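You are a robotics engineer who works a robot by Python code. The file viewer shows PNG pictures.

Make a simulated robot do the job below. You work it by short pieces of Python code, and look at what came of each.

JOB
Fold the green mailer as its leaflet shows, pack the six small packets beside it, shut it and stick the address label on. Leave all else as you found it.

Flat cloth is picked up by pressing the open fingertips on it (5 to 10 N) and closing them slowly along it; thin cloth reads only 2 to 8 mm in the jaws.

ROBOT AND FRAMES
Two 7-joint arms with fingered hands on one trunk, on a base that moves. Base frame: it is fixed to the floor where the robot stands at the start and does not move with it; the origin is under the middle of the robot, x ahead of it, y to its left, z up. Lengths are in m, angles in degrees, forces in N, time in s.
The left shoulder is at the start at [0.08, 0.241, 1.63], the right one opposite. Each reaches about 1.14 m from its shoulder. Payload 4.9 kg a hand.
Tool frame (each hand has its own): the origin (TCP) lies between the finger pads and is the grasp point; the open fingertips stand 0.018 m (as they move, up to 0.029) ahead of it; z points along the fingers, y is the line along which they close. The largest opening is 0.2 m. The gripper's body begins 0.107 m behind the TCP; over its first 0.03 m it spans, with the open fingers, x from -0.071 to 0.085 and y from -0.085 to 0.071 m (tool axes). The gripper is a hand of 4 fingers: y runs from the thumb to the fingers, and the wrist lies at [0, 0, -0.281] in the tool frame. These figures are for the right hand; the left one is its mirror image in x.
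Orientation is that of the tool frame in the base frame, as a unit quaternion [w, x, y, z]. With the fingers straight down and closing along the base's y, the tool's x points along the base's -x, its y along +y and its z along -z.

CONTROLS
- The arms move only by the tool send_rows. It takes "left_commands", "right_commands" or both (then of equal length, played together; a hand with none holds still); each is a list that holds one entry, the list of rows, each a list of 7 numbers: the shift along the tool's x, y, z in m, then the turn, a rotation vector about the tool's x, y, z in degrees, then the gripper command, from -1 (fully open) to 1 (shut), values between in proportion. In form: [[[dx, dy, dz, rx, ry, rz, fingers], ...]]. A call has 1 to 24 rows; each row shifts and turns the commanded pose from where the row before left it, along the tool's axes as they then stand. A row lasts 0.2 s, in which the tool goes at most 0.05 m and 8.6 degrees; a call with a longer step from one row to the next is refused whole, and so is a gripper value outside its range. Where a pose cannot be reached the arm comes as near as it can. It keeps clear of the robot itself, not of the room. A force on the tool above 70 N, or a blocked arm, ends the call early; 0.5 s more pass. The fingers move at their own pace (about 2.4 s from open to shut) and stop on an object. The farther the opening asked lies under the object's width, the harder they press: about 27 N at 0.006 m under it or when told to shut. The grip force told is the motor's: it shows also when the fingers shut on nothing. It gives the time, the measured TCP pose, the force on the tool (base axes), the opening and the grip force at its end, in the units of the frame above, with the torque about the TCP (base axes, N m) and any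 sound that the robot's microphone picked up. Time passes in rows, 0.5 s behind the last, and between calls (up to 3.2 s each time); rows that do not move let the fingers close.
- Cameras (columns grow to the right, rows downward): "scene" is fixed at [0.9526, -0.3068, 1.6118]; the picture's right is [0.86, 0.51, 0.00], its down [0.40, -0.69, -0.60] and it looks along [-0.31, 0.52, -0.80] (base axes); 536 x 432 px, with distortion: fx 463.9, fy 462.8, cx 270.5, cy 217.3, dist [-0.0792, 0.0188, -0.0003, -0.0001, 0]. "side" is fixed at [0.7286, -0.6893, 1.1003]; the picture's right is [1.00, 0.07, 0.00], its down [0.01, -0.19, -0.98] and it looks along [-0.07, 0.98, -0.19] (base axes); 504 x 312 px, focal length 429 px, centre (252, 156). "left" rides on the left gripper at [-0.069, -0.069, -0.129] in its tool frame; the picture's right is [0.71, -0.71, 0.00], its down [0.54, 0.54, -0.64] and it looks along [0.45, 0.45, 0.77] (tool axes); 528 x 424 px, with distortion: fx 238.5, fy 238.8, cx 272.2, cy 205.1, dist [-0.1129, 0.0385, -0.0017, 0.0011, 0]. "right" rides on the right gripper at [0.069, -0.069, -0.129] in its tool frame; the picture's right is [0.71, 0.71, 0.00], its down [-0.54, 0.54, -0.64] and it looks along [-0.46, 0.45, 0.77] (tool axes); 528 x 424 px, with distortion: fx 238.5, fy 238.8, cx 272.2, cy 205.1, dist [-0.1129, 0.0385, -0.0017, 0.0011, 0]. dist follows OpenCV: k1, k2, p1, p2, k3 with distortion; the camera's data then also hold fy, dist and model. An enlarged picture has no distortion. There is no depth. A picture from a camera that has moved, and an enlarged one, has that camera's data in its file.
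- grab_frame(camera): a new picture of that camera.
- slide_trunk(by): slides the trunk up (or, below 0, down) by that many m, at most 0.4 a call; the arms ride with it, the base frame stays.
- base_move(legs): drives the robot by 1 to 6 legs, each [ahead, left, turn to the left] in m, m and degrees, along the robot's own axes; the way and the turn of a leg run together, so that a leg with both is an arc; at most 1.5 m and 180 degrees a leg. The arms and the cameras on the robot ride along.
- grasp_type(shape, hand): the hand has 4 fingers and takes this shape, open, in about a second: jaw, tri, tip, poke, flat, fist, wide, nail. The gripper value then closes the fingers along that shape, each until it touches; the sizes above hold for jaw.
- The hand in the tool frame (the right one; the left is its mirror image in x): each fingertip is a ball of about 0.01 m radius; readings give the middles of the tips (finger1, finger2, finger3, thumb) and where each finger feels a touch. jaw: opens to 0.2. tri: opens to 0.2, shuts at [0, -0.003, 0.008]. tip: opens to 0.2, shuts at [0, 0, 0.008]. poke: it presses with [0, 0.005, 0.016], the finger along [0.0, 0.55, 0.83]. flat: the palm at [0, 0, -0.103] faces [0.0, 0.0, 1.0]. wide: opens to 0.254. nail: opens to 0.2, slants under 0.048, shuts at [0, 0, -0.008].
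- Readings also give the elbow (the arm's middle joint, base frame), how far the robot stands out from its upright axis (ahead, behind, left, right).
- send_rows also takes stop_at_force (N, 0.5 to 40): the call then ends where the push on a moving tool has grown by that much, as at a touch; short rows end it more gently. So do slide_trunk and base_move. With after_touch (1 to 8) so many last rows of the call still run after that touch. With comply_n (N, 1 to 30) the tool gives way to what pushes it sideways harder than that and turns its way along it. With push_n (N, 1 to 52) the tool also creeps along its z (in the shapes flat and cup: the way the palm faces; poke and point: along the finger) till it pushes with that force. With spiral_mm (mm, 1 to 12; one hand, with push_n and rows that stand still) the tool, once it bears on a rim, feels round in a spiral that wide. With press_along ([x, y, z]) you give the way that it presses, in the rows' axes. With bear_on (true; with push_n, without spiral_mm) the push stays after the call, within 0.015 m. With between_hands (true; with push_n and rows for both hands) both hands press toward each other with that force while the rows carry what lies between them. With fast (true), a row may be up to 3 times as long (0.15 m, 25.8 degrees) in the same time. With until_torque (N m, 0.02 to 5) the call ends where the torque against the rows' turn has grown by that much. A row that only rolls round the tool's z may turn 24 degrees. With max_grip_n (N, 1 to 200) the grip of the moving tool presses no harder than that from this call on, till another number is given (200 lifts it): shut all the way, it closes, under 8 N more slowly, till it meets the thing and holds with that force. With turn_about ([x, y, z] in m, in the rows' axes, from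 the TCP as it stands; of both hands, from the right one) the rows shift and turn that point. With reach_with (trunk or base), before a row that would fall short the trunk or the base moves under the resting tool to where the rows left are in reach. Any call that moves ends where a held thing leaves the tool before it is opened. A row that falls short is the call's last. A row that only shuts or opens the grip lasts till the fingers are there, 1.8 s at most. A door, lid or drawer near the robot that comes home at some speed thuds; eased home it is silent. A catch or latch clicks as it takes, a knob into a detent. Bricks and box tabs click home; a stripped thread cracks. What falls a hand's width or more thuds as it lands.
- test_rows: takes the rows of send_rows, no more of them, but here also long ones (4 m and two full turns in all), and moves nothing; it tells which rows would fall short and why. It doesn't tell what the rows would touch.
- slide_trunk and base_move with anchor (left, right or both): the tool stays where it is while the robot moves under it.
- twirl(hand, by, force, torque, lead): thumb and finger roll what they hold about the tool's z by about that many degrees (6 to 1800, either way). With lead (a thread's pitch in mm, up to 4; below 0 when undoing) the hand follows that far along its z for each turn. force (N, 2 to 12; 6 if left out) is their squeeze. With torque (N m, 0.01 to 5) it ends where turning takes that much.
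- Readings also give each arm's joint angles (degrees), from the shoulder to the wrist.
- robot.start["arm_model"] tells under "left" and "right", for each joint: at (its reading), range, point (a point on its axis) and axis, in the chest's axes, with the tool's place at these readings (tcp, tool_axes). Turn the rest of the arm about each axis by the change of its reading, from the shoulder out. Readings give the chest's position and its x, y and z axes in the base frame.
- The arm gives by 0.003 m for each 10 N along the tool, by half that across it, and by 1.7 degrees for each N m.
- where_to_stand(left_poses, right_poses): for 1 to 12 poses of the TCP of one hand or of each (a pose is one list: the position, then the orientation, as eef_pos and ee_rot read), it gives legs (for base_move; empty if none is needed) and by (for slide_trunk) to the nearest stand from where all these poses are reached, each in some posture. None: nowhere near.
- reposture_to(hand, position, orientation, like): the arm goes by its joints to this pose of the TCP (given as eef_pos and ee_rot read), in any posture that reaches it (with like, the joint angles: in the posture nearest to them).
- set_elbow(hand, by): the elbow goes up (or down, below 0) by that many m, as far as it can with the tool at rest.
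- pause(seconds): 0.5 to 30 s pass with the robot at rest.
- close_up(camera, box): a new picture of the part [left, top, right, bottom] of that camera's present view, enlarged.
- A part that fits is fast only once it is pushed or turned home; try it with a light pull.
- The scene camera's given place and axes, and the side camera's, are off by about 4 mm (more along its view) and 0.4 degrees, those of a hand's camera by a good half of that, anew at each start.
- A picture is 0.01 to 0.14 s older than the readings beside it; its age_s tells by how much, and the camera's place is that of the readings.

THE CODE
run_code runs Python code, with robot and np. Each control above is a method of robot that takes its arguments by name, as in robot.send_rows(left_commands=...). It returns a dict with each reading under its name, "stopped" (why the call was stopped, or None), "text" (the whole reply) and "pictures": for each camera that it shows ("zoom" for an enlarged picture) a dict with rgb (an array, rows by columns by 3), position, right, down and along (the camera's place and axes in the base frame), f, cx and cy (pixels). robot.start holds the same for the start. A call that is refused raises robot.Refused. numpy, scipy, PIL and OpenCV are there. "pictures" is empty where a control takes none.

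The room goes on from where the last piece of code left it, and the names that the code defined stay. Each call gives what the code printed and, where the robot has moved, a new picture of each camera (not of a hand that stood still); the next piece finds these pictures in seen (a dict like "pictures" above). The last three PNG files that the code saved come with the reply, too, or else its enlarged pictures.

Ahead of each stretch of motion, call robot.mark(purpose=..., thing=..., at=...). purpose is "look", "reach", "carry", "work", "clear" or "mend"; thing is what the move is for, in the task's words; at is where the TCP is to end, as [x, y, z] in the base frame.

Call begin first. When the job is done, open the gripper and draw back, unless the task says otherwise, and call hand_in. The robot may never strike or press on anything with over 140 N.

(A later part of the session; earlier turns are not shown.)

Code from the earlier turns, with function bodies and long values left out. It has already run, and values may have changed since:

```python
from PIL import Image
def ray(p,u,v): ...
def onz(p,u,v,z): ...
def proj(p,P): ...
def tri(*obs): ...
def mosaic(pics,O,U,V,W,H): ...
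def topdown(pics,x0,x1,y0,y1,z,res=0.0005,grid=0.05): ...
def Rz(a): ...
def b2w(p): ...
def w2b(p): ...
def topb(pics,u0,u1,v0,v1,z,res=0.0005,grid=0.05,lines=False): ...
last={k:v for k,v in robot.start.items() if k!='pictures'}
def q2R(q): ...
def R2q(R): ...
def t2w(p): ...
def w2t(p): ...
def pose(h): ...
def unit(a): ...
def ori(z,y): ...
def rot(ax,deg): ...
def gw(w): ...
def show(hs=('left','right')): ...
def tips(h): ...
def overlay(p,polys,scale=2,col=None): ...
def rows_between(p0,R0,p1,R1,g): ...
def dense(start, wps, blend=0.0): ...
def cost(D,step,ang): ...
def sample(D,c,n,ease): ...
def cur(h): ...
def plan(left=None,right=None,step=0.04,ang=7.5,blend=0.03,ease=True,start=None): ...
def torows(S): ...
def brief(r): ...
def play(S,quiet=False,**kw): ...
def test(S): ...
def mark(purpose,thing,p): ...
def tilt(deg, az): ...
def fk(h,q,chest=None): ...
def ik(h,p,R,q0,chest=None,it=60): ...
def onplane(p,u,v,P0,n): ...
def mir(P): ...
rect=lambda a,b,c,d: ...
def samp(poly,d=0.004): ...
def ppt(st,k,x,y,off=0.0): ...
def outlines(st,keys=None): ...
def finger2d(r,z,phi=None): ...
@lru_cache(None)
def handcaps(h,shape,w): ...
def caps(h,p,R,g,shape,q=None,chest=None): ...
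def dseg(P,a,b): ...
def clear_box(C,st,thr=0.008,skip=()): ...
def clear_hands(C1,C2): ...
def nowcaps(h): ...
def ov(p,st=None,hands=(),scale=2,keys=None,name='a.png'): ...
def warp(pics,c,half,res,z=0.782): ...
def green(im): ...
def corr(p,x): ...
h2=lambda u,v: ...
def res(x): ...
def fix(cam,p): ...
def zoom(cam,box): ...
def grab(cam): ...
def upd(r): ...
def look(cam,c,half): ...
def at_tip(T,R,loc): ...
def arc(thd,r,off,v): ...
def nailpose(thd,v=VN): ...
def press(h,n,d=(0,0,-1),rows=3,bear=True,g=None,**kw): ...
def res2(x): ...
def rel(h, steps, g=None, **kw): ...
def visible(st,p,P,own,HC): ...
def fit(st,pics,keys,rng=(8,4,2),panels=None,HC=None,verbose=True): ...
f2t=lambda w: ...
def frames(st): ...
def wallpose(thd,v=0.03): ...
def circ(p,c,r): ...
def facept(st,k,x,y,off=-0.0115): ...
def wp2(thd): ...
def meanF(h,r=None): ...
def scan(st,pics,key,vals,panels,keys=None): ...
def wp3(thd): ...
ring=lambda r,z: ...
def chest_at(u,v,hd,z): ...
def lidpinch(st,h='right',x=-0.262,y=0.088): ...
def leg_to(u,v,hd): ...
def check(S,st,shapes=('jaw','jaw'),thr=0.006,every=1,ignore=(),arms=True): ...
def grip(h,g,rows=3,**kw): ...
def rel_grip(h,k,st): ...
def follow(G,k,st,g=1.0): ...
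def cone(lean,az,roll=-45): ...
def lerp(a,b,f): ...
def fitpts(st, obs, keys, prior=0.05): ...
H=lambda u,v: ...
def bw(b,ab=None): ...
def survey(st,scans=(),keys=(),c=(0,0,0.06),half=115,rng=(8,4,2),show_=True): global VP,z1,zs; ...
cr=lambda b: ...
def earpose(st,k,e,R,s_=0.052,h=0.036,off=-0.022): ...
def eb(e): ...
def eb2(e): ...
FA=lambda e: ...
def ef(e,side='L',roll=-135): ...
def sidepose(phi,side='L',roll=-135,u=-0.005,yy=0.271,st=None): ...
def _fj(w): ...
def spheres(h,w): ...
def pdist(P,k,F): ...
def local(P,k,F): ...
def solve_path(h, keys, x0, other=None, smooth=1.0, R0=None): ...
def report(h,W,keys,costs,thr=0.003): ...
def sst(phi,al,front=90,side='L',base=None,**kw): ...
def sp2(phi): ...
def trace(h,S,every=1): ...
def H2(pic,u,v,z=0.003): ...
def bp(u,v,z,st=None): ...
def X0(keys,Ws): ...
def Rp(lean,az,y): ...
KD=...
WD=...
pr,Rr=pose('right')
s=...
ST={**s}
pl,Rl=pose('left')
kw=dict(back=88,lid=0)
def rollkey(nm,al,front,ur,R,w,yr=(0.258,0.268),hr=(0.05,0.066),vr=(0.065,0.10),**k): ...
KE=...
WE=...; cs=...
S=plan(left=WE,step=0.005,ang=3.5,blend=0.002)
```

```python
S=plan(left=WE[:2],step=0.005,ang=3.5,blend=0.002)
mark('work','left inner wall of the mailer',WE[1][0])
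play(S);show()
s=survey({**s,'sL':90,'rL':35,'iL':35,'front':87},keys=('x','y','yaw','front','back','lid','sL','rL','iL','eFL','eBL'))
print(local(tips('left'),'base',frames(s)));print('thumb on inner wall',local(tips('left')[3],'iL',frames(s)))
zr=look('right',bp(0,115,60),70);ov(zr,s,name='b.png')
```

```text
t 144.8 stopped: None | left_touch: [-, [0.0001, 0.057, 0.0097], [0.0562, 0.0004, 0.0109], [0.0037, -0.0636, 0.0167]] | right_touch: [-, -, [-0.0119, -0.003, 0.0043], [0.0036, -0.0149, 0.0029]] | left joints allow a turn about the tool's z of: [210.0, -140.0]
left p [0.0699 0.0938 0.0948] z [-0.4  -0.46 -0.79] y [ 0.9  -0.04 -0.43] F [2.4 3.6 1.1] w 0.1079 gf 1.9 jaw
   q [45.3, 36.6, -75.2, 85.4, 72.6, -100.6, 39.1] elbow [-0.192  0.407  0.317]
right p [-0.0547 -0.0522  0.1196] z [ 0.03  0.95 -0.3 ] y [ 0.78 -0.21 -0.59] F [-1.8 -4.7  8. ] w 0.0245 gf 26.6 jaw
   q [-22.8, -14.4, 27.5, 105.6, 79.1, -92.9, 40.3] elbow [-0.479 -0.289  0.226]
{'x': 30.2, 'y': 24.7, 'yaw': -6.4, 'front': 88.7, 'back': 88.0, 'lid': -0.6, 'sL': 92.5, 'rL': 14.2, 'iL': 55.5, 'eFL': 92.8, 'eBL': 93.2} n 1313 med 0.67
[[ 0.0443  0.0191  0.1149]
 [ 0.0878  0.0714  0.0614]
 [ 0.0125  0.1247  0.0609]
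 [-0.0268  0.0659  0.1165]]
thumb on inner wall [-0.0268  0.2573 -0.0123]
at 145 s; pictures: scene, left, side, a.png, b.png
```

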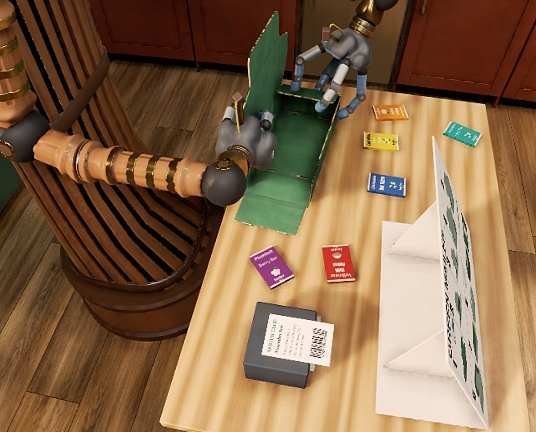

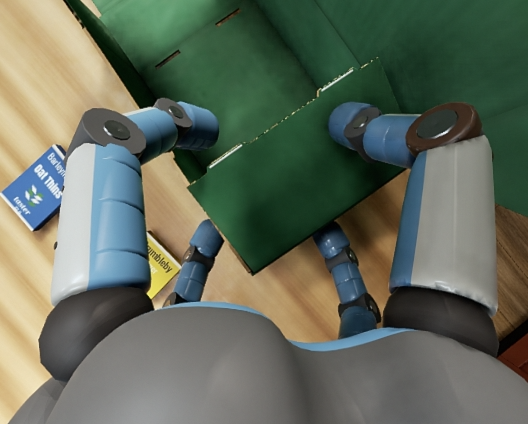

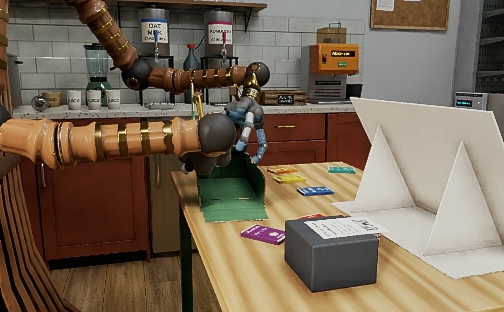

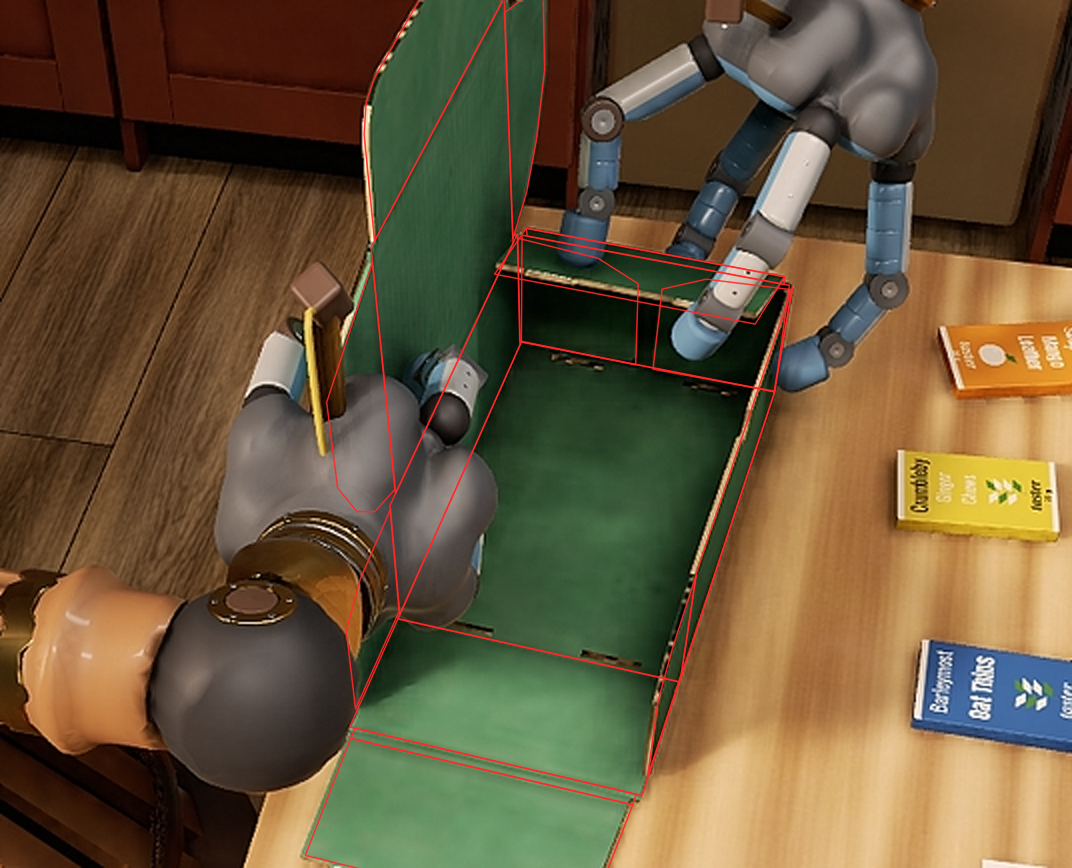

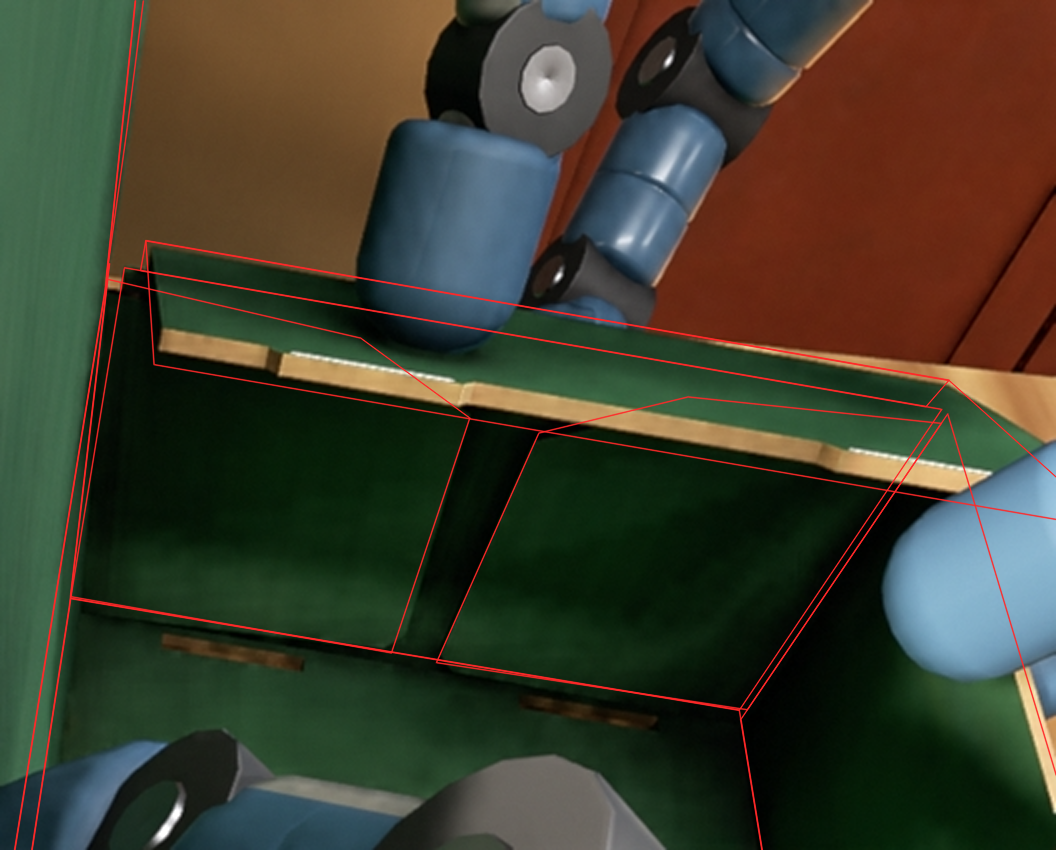

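```python
print(last['left_fingertips'])
ST={**s,'y':0.022};Rb=Rz(np.radians(ST['yaw']))
KF=[rollkey('E3',92,90,(-0.032,-0.024),Rp(26,52,[0.95,0.05,-0.3]),0.11,wr=2),rollkey('E4',112,90,(-0.030,-0.02),Rp(17,52,[0.97,0.1,-0.2]),0.10,hr=(0.045,0.066),wr=2),
    rollkey('j',132,90,(-0.02,0.0),Rp(10,50,[0.98,0.1,-0.15]),0.088,yr=(0.255,0.266),hr=(0.038,0.066),wr=2),
    rollkey('k',150,90,(-0.01,0.02),Rp(5,20,[1,0.07,-0.1]),0.07,yr=(0.252,0.264),hr=(0.03,0.066),wr=2),
    rollkey('l',166,90,(0,0.03),Rp(6,-70,[1,0.05,0]),0.057,yr=(0.25,0.262),hr=(0.028,0.066),wr=2),
    rollkey('m',180,90,(0,0.035),Rp(16,-100,[1,0,0.05]),0.044,yr=(0.248,0.26),hr=(0.025,0.066),vr=(0.065,0.103),wr=2)]
WF,cs=solve_path('left',KF,X0(KF,[(bp(30+5*i,72+5*i,80-8*i),k['R'],gw(k['w'])) for i,k in enumerate(KF)]),other=nowcaps('right'),smooth=0.5);report('left',WF,KF,cs,thr=0.006)
S=plan(left=WF[:3],step=0.005,ang=3.5,blend=0.002);trace('left',S);test(S)
print([clear_hands(caps('left',*w,'jaw'),nowcaps('right')) for w in WF])
```

```text
[[-0.0585, -0.0004, 0.0067], [-0.0017, 0.0648, 0.0079], [0.0643, 0.0003, 0.0077], [-0.0002, -0.0625, 0.0066]]
E3 c2.0 lean 28 az 55 w 0.110 ik 0.000 q6 -98 q7 47 tips [[-32, 59, 95], [49, 14, 95], [88, 86, 51], [7, 130, 52]] {'f2e:front': 0, 'f2t:front': -1, 'f3e:eFL': 5, 'f3t:eFL': 3, 'f3e:sL': 2, 'f3t:sL': 0, 'the:iL': 2, 'tht:iL': 0}
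E4 c2.0 lean 21 az 63 w 0.104 ik 0.000 q6 -95 q7 49 tips [[-30, 58, 75], [48, 17, 79], [88, 89, 48], [10, 130, 44]] {'f2e:front': 0, 'f2t:front': -1, 'f3e:eFL': 4, 'f3t:eFL': 3, 'f3e:sL': 1, 'f3t:sL': 0, 'the:iL': 1, 'tht:iL': 0}
j c2.0 lean 15 az 76 w 0.090 ik 0.000 q6 -93 q7 48 tips [[-20, 66, 58], [46, 26, 66], [88, 89, 48], [21, 130, 39]] {'f2e:front': 0, 'f2t:front': -1, 'f3e:eFL': 4, 'f3t:eFL': 3, 'f3e:sL': 1, 'f3t:sL': 0, 'thd:iL': 5, 'the:iL': 0, 'tht:iL': 0}
k c2.0 lean 10 az 105 w 0.078 ik 0.000 q6 -91 q7 44 tips [[-10, 77, 47], [43, 33, 57], [88, 86, 51], [35, 130, 41]] {'f2d:front': 6, 'f2e:front': 0, 'f2t:front': -1, 'f3e:eFL': 4, 'f3t:eFL': 3, 'f3e:sL': 1, 'f3t:sL': 0, 'f2e:iL': 5, 'f2t:iL': 5, 'thm:iL': 5, 'thd:iL': 2, 'the:iL': -1, 'tht:iL': 0}
l c2.1 lean 3 az 155 w 0.058 ik 0.000 q6 -94 q7 47 tips [[10, 89, 39], [51, 52, 42], [87, 93, 43], [47, 130, 40]] {'f2e:front': 0, 'f2t:front': -1, 'f3e:eFL': 4, 'f3t:eFL': 3, 'f3e:sL': 1, 'f3t:sL': 0, 'f2t:iL': 6, 'thm:iL': 2, 'thd:iL': 0, 'the:iL': -1, 'tht:iL': 0}
m c3.3 lean 19 az -110 w 0.043 ik 0.000 q6 -103 q7 55 tips [[25, 99, 30], [58, 70, 23], [87, 101, 35], [55, 130, 42]] {'f1p:front': 5, 'f1m:front': 5, 'f1d:front': 5, 'f1e:front': 6, 'f2e:front': 0, 'f2t:front': -1, 'f3e:eFL': 3, 'f3t:eFL': 3, 'thd:eFL': 5, 'the:eFL': 3, 'tht:eFL': 4, 'f3d:sL': 5, 'f3e:sL': 0, 'f3t:sL': 0, 'thm:iL': 3, 'thd:iL': 1, 'the:iL': -1, 'tht:iL': 0}
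0 [[-32, 68, 117], [46, 14, 117], [89, 76, 60], [11, 130, 60]] phi_th 119 r 126 w 0.114
1 [[-32, 66, 114], [46, 14, 114], [89, 77, 58], [10, 130, 58]] phi_th 120 r 124 w 0.113
2 [[-32, 63, 107], [47, 14, 107], [88, 80, 56], [9, 130, 56]] phi_th 123 r 119 w 0.112
3 [[-32, 61, 100], [48, 14, 100], [88, 83, 53], [8, 130, 54]] phi_th 126 r 114 w 0.111
4 [[-32, 58, 93], [48, 15, 93], [88, 86, 51], [7, 130, 51]] phi_th 129 r 109 w 0.109
5 [[-31, 58, 84], [48, 16, 86], [88, 87, 50], [9, 130, 47]] phi_th 132 r 102 w 0.107
6 [[-30, 58, 75], [48, 17, 80], [88, 89, 48], [10, 130, 44]] phi_th 136 r 95 w 0.105
7 [[-26, 61, 68], [47, 20, 74], [88, 89, 48], [14, 130, 42]] phi_th 138 r 88 w 0.099
8 [[-22, 64, 61], [46, 24, 69], [88, 89, 48], [19, 130, 40]] phi_th 140 r 80 w 0.093
9 [[-20, 66, 58], [46, 26, 66], [88, 89, 48], [21, 130, 39]] phi_th 141 r 77 w 0.090
every row is in reach
left fingertips at the last pose, as now bent (base frame): [[0.617, 0.511, 0.847], [0.651, 0.587, 0.827], [0.564, 0.617, 0.818], [0.535, 0.534, 0.839]]
[(112, 'thm/f1d'), (113, 'thm/f1d'), (102, 'cam/f1m'), (86, 'cam/f1m'), (73, 'cam/f1m'), (38, 'cam/f1d')]
at 145 s; pictures: scene, side
```

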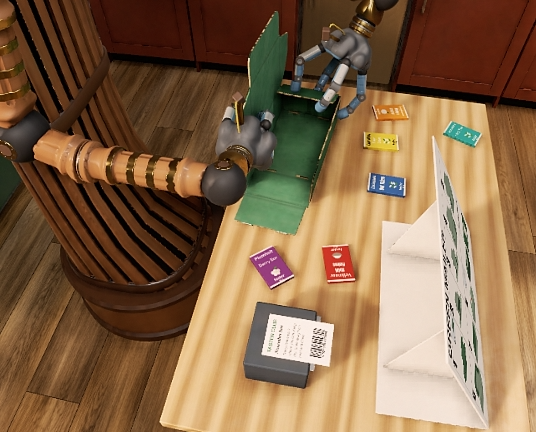

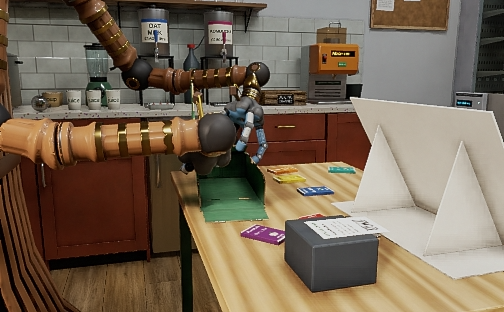

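```python
mark('work','left inner wall of the mailer',WF[2][0])
play(S);show();print(last['left_fingertips'])
s=survey({**s,'y':0.022,'sL':90,'rL':66,'iL':66},keys=('x','y','yaw','front','back','lid','sL','rL','iL'))
print(local(tips('left'),'base',frames(s)));print('thumb on inner wall',local(tips('left')[3],'iL',frames(s)))
zr=look('right',bp(0,115,50),70);ov(zr,s,name='b.png')
```

```text
t 147.1 stopped: None | left_touch: [-, [-0.0021, 0.0407, 0.0057], [0.0437, -0.0039, 0.008], [0.0061, -0.0415, 0.0146]] | right_touch: [-, -, [-0.0119, -0.0023, 0.0038], [0.0038, -0.0147, 0.003]] | left joints allow a turn about the tool's z of: [240.0, -140.0]
left p [0.0735 0.0983 0.0607] z [-0.06 -0.24 -0.97] y [ 0.99  0.11 -0.09] F [ 4.6  5.3 -0.3] w 0.0808 gf 7.0 jaw
   q [54.9, 32.2, -88.3, 101.4, 45.7, -94.0, 48.3] elbow [-0.239  0.413  0.292]
right p [-0.0548 -0.0522  0.1195] z [ 0.02  0.95 -0.3 ] y [ 0.78 -0.21 -0.59] F [-3.3 -4.7  8.6] w 0.0245 gf 27.1 jaw
   q [-22.8, -14.4, 27.5, 105.6, 79.0, -93.0, 40.3] elbow [-0.479 -0.289  0.226]
[[-0.0298, 0.0005, 0.0013], [-0.0046, 0.048, 0.0063], [0.0513, -0.0019, 0.0064], [0.0, -0.0405, 0.0033]]
{'x': 30.1, 'y': 26.7, 'yaw': -6.3, 'front': 91.7, 'back': 86.4, 'lid': 1.8, 'sL': 97.4, 'rL': -28.8, 'iL': 155.7} n 1076 med 0.67
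[[ 0.0426  0.0476  0.0663]
 [ 0.0828  0.0805  0.0513]
 [ 0.0213  0.1224  0.0428]
 [-0.0042  0.0664  0.0612]]
thumb on inner wall [-0.0042  0.2531 -0.0112]
at 147 s; pictures: scene, left, side, a.png, b.png
```

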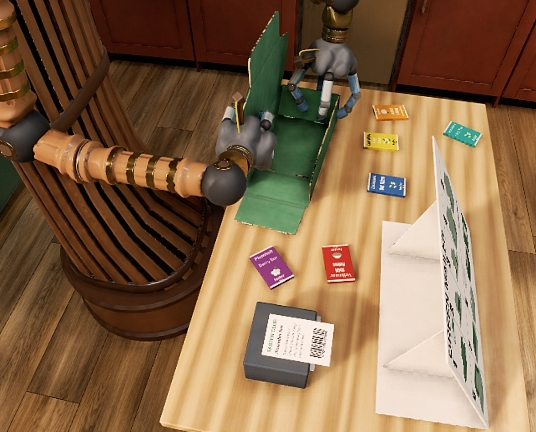

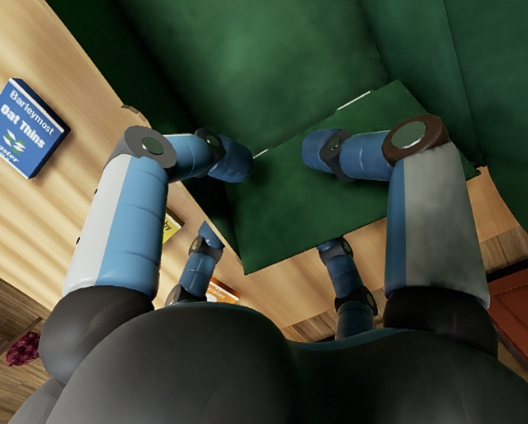

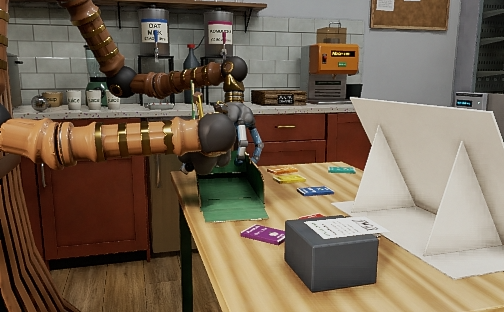

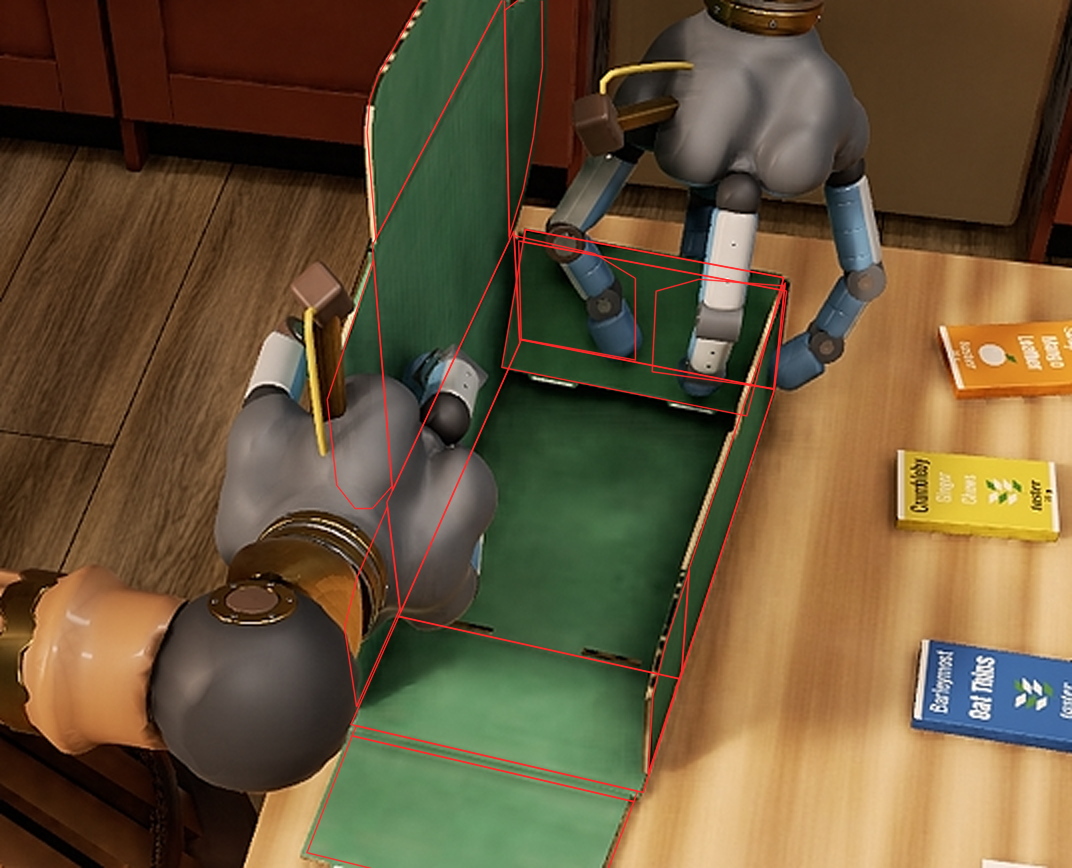

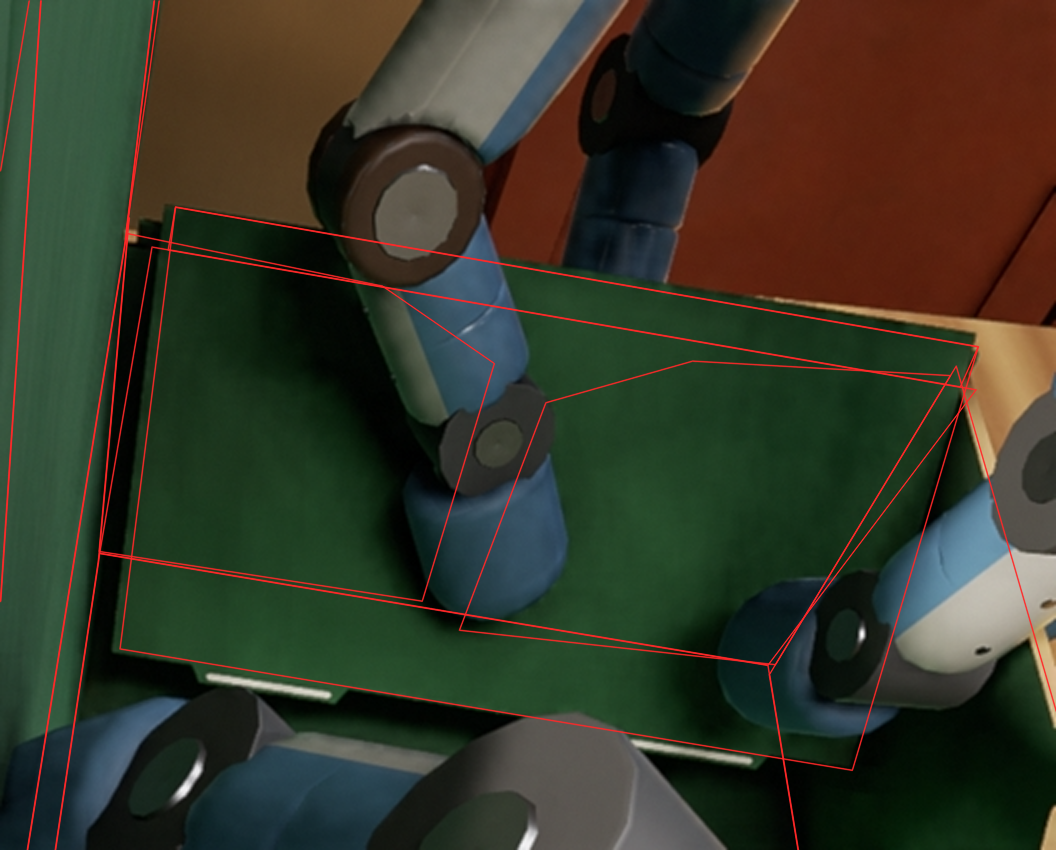

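```python
S=plan(left=WF[3:5],step=0.004,ang=3,blend=0.002);trace('left',S);test(S)
mark('work','left inner wall of the mailer',WF[4][0])
play(S);show();print(last['left_fingertips'])
s=survey({**s,'y':0.022,'sL':90,'rL':50,'iL':112},keys=('x','y','yaw','front','back','lid','rL','iL'),rng=(5,3,2))
print(local(tips('left'),'base',frames(s)));print('thumb on inner wall',local(tips('left')[3],'iL',frames(s)))
zr=look('right',bp(0,115,50),70);ov(zr,s,name='b.png')
```

```text
0 [[-19, 67, 58], [47, 27, 66], [88, 91, 48], [21, 131, 40]] phi_th 141 r 76 w 0.090
1 [[-18, 68, 56], [46, 27, 65], [88, 90, 48], [23, 131, 40]] phi_th 141 r 74 w 0.089
2 [[-16, 71, 54], [45, 29, 62], [88, 89, 49], [26, 131, 40]] phi_th 142 r 70 w 0.086
3 [[-14, 73, 51], [44, 30, 60], [88, 88, 50], [30, 130, 41]] phi_th 142 r 67 w 0.083
4 [[-12, 76, 48], [43, 32, 58], [88, 86, 51], [33, 130, 41]] phi_th 143 r 63 w 0.080
5 [[-8, 79, 46], [43, 35, 55], [88, 87, 50], [36, 130, 41]] phi_th 143 r 59 w 0.076
6 [[-3, 82, 44], [46, 40, 51], [88, 88, 48], [39, 130, 41]] phi_th 143 r 56 w 0.071
7 [[2, 84, 42], [48, 45, 47], [88, 90, 46], [42, 130, 41]] phi_th 142 r 53 w 0.065
8 [[7, 87, 40], [50, 50, 43], [88, 92, 44], [45, 130, 41]] phi_th 142 r 49 w 0.060
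9 [[10, 89, 39], [51, 52, 42], [87, 93, 43], [47, 130, 40]] phi_th 142 r 48 w 0.058
every row is in reach
left fingertips at the last pose, as now bent (base frame): [[0.611, 0.547, 0.828], [0.65, 0.585, 0.825], [0.587, 0.624, 0.821], [0.564, 0.564, 0.822]]
t 149.4 stopped: None | left_touch: [-, [-0.0077, 0.0232, 0.002], [0.0279, -0.0084, 0.0045], [0.0065, -0.0219, 0.0071]] | right_touch: [-, -, [-0.0119, -0.0017, 0.0031], [0.0032, -0.0154, 0.0034]] | left joints allow a turn about the tool's z of: [260.0, -150.0]
left p [0.0887 0.1074 0.0487] z [ 0.05 -0.02 -1.  ] y [ 1.   -0.06  0.05] F [5.7 5.5 1.1] w 0.0599 gf 14.8 jaw
   q [49.9, 36.6, -93.7, 102.1, 35.4, -94.4, 46.9] elbow [-0.211  0.415  0.308]
right p [-0.0538 -0.053   0.1203] z [ 0.02  0.95 -0.3 ] y [ 0.78 -0.21 -0.59] F [-2.6 -4.9  8.5] w 0.0244 gf 27.0 jaw
   q [-22.8, -14.4, 27.5, 105.6, 79.0, -93.0, 40.3] elbow [-0.479 -0.289  0.226]
[[-0.0129, -0.0003, -0.0031], [-0.0076, 0.0295, 0.0019], [0.0351, -0.0078, 0.0038], [-0.0006, -0.0234, -0.0011]]
{'x': 27.6, 'y': 25.5, 'yaw': -6.2, 'front': 91.5, 'back': 88.0, 'lid': 0.4, 'rL': 47.3, 'iL': 111.7} n 1104 med 0.54
[[0.0522 0.0751 0.052 ]
 [0.0819 0.0819 0.0485]
 [0.0426 0.1225 0.0438]
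 [0.0286 0.0862 0.0486]]
thumb on inner wall [ 0.0286  0.2478 -0.0103]
at 150 s; pictures: scene, left, side, a.png, b.png
```

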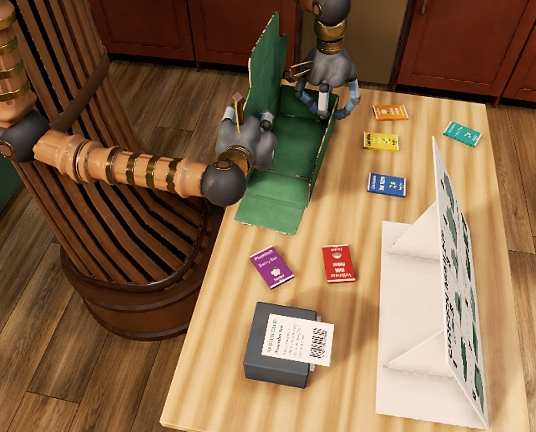

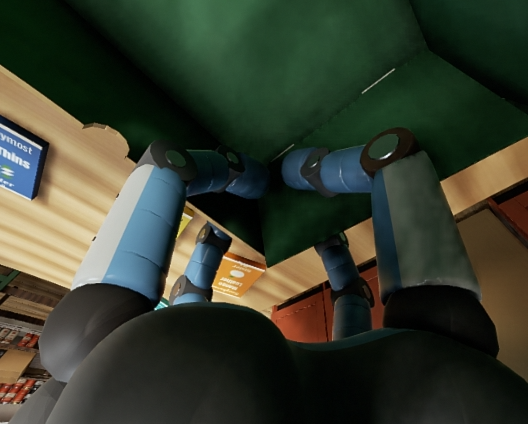

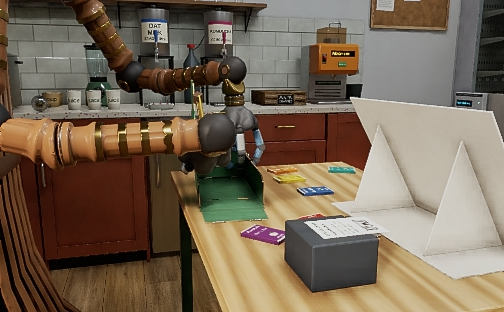

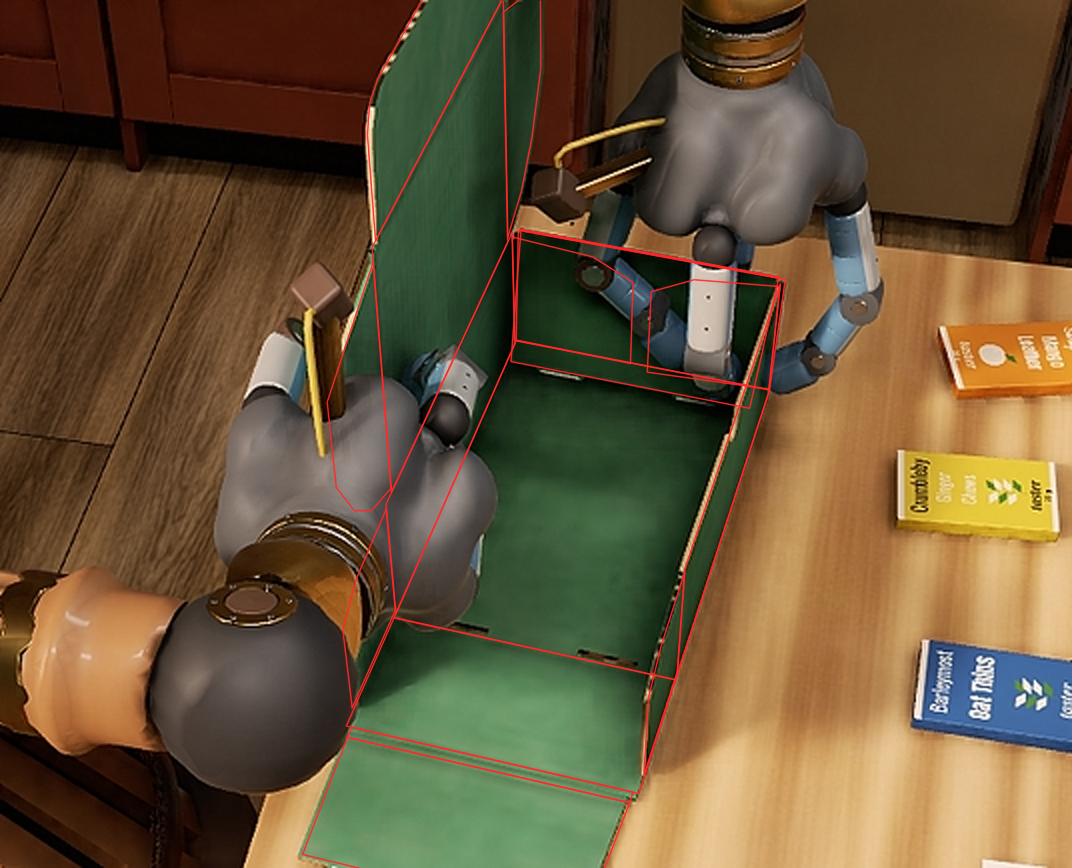

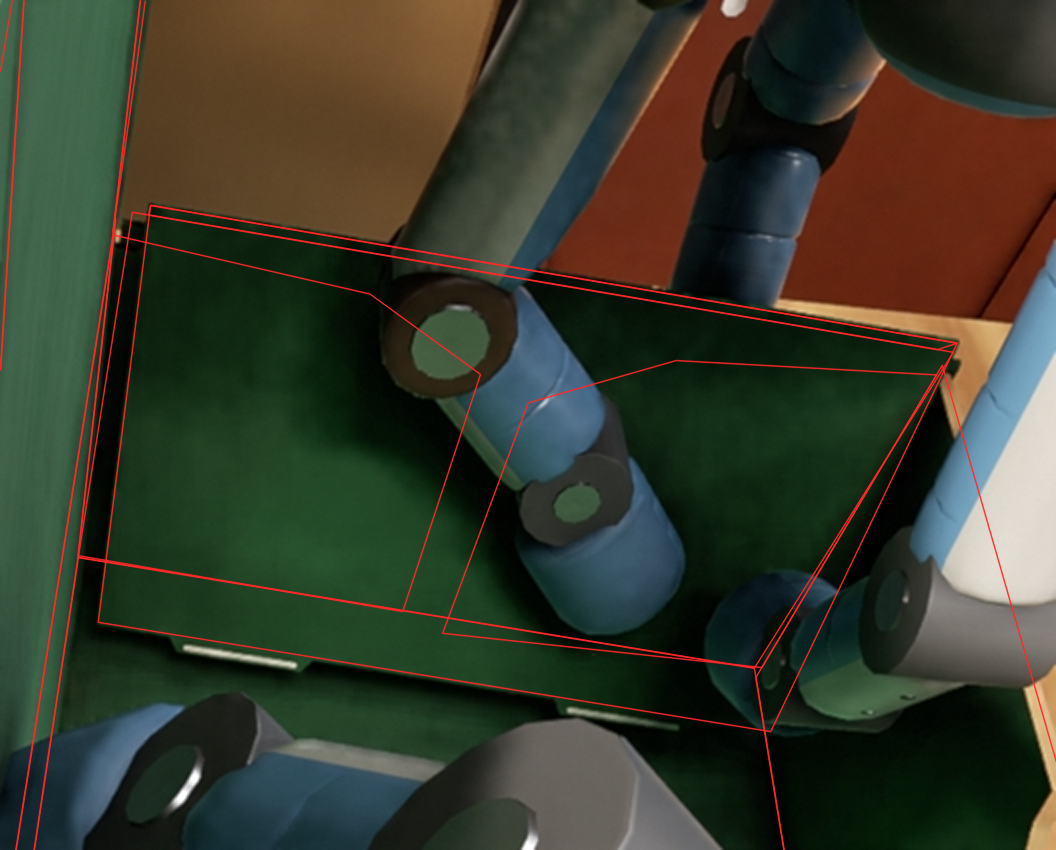

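```python
ST={**s,'y':0.0225};Rb=Rz(np.radians(ST['yaw']))
R1=Rb@ori(tilt(8,-95),[1,0.02,0]);R2=Rb@ori(tilt(15,-95),[1,0,0])
Wm=[(bp(57,99,37),R1,gw(0.048)),(bp(60,107,31),R2,gw(0.036))]
print([clear_hands(caps('left',w[0],w[1],0.7,'jaw'),nowcaps('right')) for w in Wm])
S=plan(left=Wm,step=0.004,ang=2.5,blend=0.002);test(S)
mark('work','left inner wall of the mailer',Wm[-1][0])
r=play(S);show();print(last['left_fingertips'])
s=survey({**s,'y':0.022,'sL':90,'rL':75,'iL':103},keys=('x','y','yaw','front','back','lid','rL','iL'),rng=(5,3,2))
print(local(tips('left'),'base',frames(s)))
zr=look('right',bp(0,115,50),70);ov(zr,s,name='b.png')
```

```text
[(62, 'cam/f1d'), (55, 'cam/f1d')]
every row is in reach
left fingertips at the last pose, as now bent (base frame): [[0.611, 0.577, 0.808], [0.639, 0.595, 0.807], [0.593, 0.626, 0.816], [0.583, 0.588, 0.809]]
t 151.6 stopped: None | left_touch: [-, [-0.0059, 0.0155, -0.0008], [0.0202, -0.008, -0.0001], [0.0055, -0.0154, 0.0074]] | right_touch: [-, -, [-0.0114, -0.0014, 0.0035], [0.0043, -0.0148, 0.0029]] | left joints allow a turn about the tool's z of: [250.0, -150.0]
left p [0.0984 0.1137 0.0365] z [ 0.05  0.25 -0.97] y [ 0.99 -0.11  0.02] F [ 3.4 -9.4 16.9] w 0.0521 gf 27.3 jaw
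   q [37.4, 41.2, -93.8, 94.8, 31.0, -101.7, 51.3] elbow [-0.16   0.384  0.333]
right p [-0.054  -0.0529  0.1203] z [ 0.03  0.95 -0.3 ] y [ 0.78 -0.21 -0.59] F [-2.2 -2.5  7.9] w 0.0248 gf 27.2 jaw
   q [-22.8, -14.3, 27.4, 105.4, 79.0, -92.8, 40.2] elbow [-0.477 -0.288  0.23 ]
[[-0.0046, 0.0, -0.0077], [-0.0055, 0.0229, -0.0013], [0.0271, -0.009, 0.002], [0.0003, -0.0164, -0.0035]]
{'x': 27.2, 'y': 25.4, 'yaw': -6.1, 'front': 91.4, 'back': 88.3, 'lid': -0.3, 'rL': 73.5, 'iL': 100.8} n 1036 med 0.53
[[0.0613 0.089  0.0428]
 [0.0843 0.0896 0.0369]
 [0.0526 0.1222 0.0412]
 [0.045  0.0949 0.0396]]
at 152 s; pictures: scene, left, side, a.png, b.png
```

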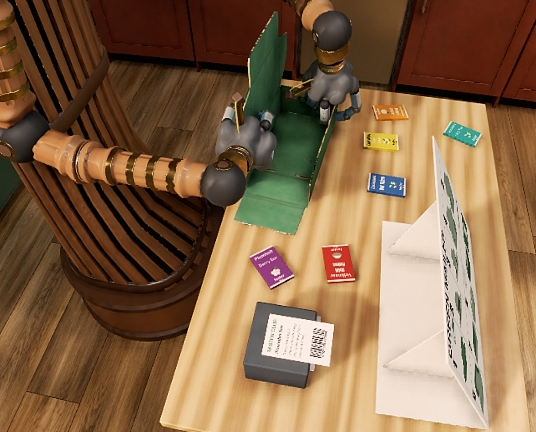

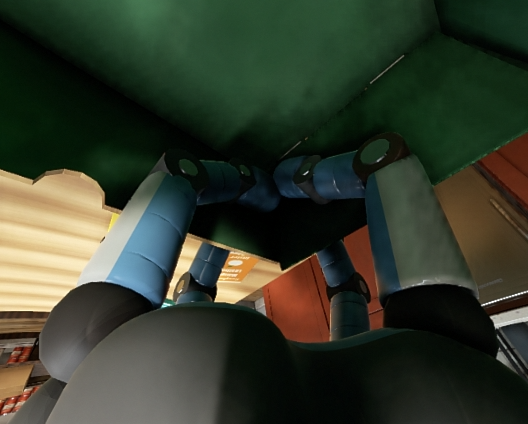

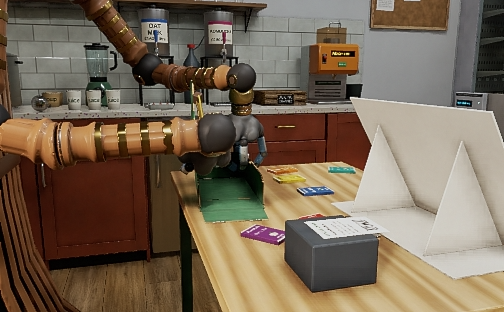

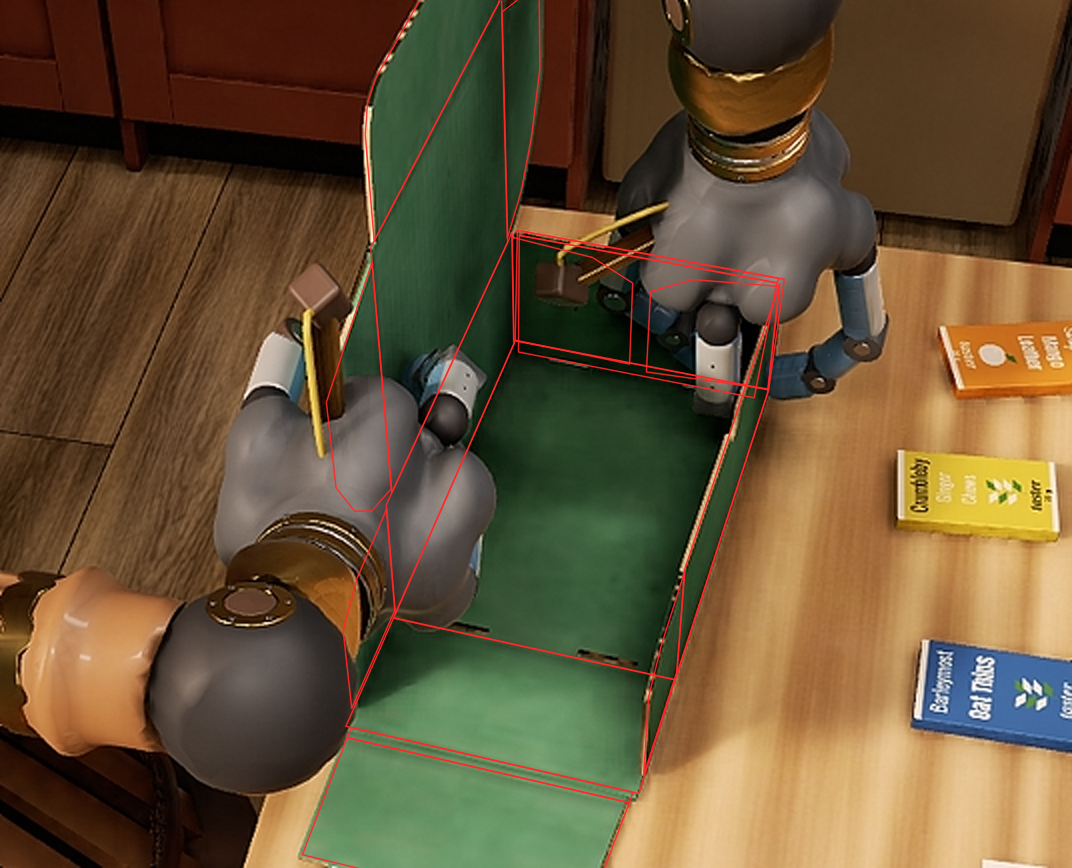

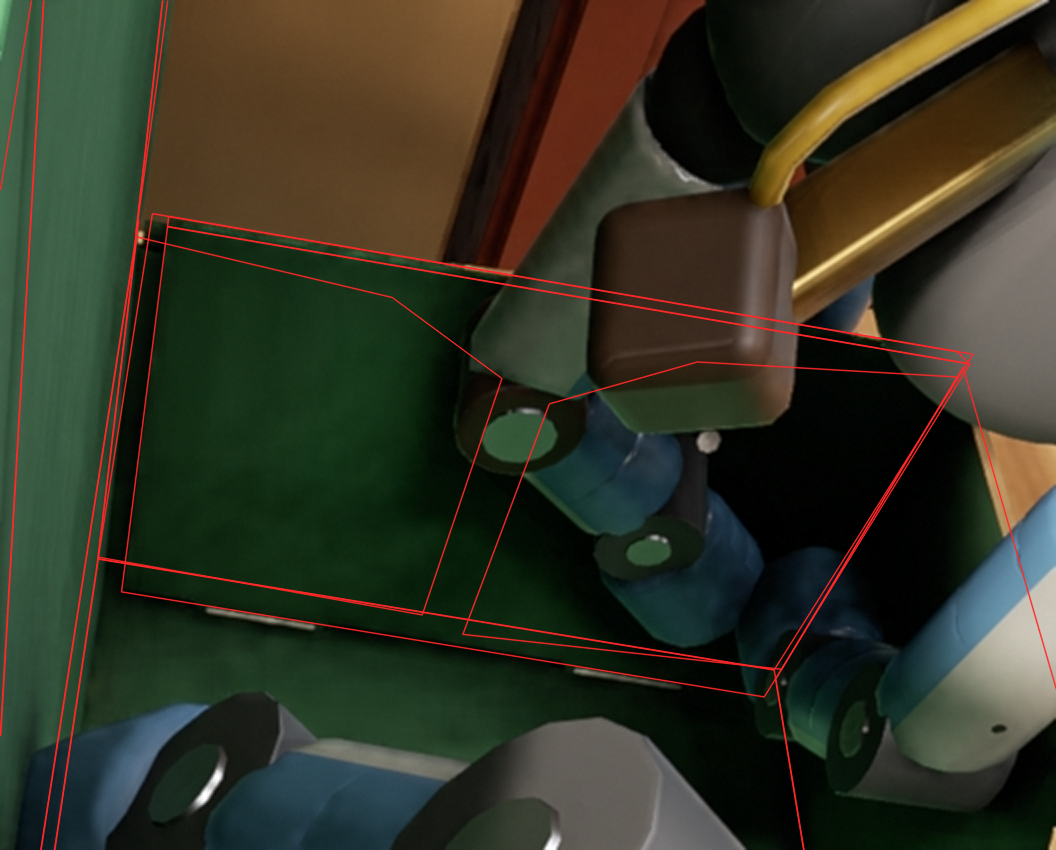

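```python
print(r['text'])
za=look('right',bp(-40,112,3),22);zb=look('left',bp(-40,112,3),30);zc=look('scene',bp(0,112,3),45)
Image.fromarray(za['rgb']).save('a.png');Image.fromarray(np.clip(zb['rgb']*2.0,0,255).astype(np.uint8)).save('b.png');Image.fromarray(np.clip(zc['rgb']*1.8,0,255).astype(np.uint8)).save('c.png')
```

```text
time_s: 151.6
left_eef_pos: [0.6105, 0.5884, 0.8165]
left_ee_rot: [-0.092, 0.617, 0.777, 0.088]
left_force: [6.3, -7.7, 16.9]
left_wrist_torque: [-0.12, -0.01, 0.29]
left_gripper_width: 0.0521
left_grasp_force: 27.3
left_shape: jaw
left_fingertips: [[-0.0046, 0.0, -0.0077], [-0.0055, 0.0229, -0.0013], [0.0271, -0.009, 0.002], [0.0003, -0.0164, -0.0035]]
left_touch: [-, [-0.0059, 0.0155, -0.0008], [0.0202, -0.008, -0.0001], [0.0055, -0.0154, 0.0074]]
left_joint angles: [37.4, 41.2, -93.8, 94.8, 31.0, -101.7, 51.3]
left_elbow: [0.2771, 0.7578, 1.1126]
right_eef_pos: [0.522, 0.3806, 0.9003]
right_ee_rot: [-0.565, 0.664, 0.46, 0.171]
right_force: [-1.2, -3.1, 7.9]
right_wrist_torque: [-0.08, 0.1, -0.13]
right_gripper_width: 0.0248
right_grasp_force: 27.2
right_shape: jaw
right_fingertips: [[0.0061, -0.0038, 0.005], [-0.0039, 0.0038, 0.0048], [-0.0156, -0.0074, 0.0049], [0.0003, -0.0214, 0.0036]]
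right_touch: [-, -, [-0.0114, -0.0014, 0.0035], [0.0043, -0.0148, 0.0029]]
right_joint angles: [-22.8, -14.3, 27.4, 105.4, 79.0, -92.8, 40.2]
right_elbow: [0.2014, 0.0185, 1.0097]
left joints allow a turn about the tool's z of: [250.0, -150.0]
trunk travel left (down, up): [-0.468, 0.372]
robot x, y, heading: [0.0887, 0.2855, 19.4]
stands out: [0.674, 0.3, 0.471, 0.373]
chest position: [0.0918, 0.2836, 1.4514]
chest axes: [[0.9436, 0.3311, -0.0016], [-0.3311, 0.9436, 0.0012], [0.0019, -0.0006, 1.0]]
at 152 s; pictures: a.png, b.png, c.png
```

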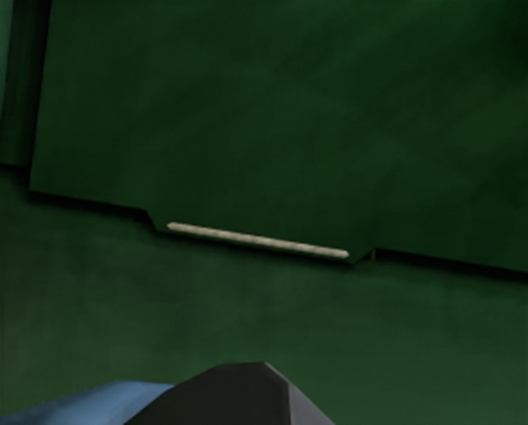

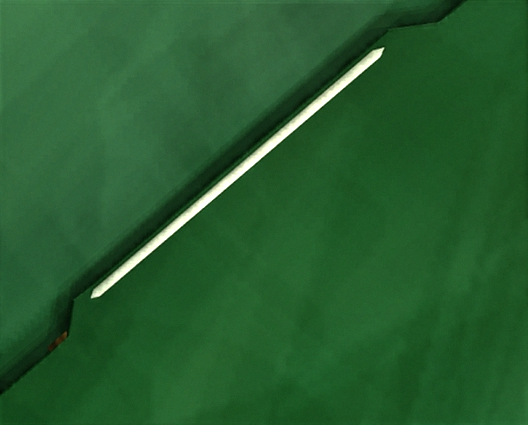

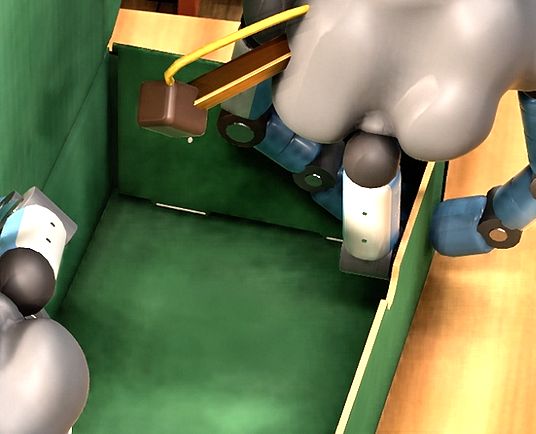

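```python
ev=Rb@np.array([0,1,0.]);ez=np.array([0,0,1.])
mark('work','left inner wall of the mailer',pose('left')[0]+0.003*ev)
r=rel('left',[0.001*ev+0.002*ez,0.001*ev+0.002*ez,0.001*ev+0.001*ez,0*ev,-0.002*ez,-0.002*ez]);show();print(last['left_fingertips'])
za=look('right',bp(-40,112,3),22);Image.fromarray(za['rgb']).save('a.png')
```

```text
t 153.3 stopped: None | left_touch: [-, [-0.0055, 0.013, -0.0018], [0.0196, -0.0068, 0.0002], [0.0066, -0.016, 0.0064]] | right_touch: [-, -, [-0.0117, -0.0024, 0.0049], [0.0043, -0.0146, 0.0028]] | left joints allow a turn about the tool's z of: [250.0, -150.0]
left p [0.0975 0.1201 0.0366] z [ 0.05  0.25 -0.97] y [ 0.99 -0.11  0.02] F [ 1.6 -3.2 10.1] w 0.0509 gf 26.7 jaw
   q [38.1, 41.2, -94.1, 95.0, 30.8, -101.7, 50.9] elbow [-0.159  0.389  0.333]
right p [-0.0556 -0.051   0.1211] z [ 0.02  0.95 -0.3 ] y [ 0.78 -0.21 -0.59] F [-0.9  0.8  7.7] w 0.0246 gf 27.2 jaw
   q [-22.9, -14.4, 27.3, 105.5, 79.0, -92.8, 40.1] elbow [-0.474 -0.288  0.227]
[[-0.0046, 0.0, -0.0077], [-0.0057, 0.0199, -0.0011], [0.0254, -0.0073, 0.0023], [0.0003, -0.0164, -0.0035]]
at 153 s; pictures: scene, left, side, a.png
```

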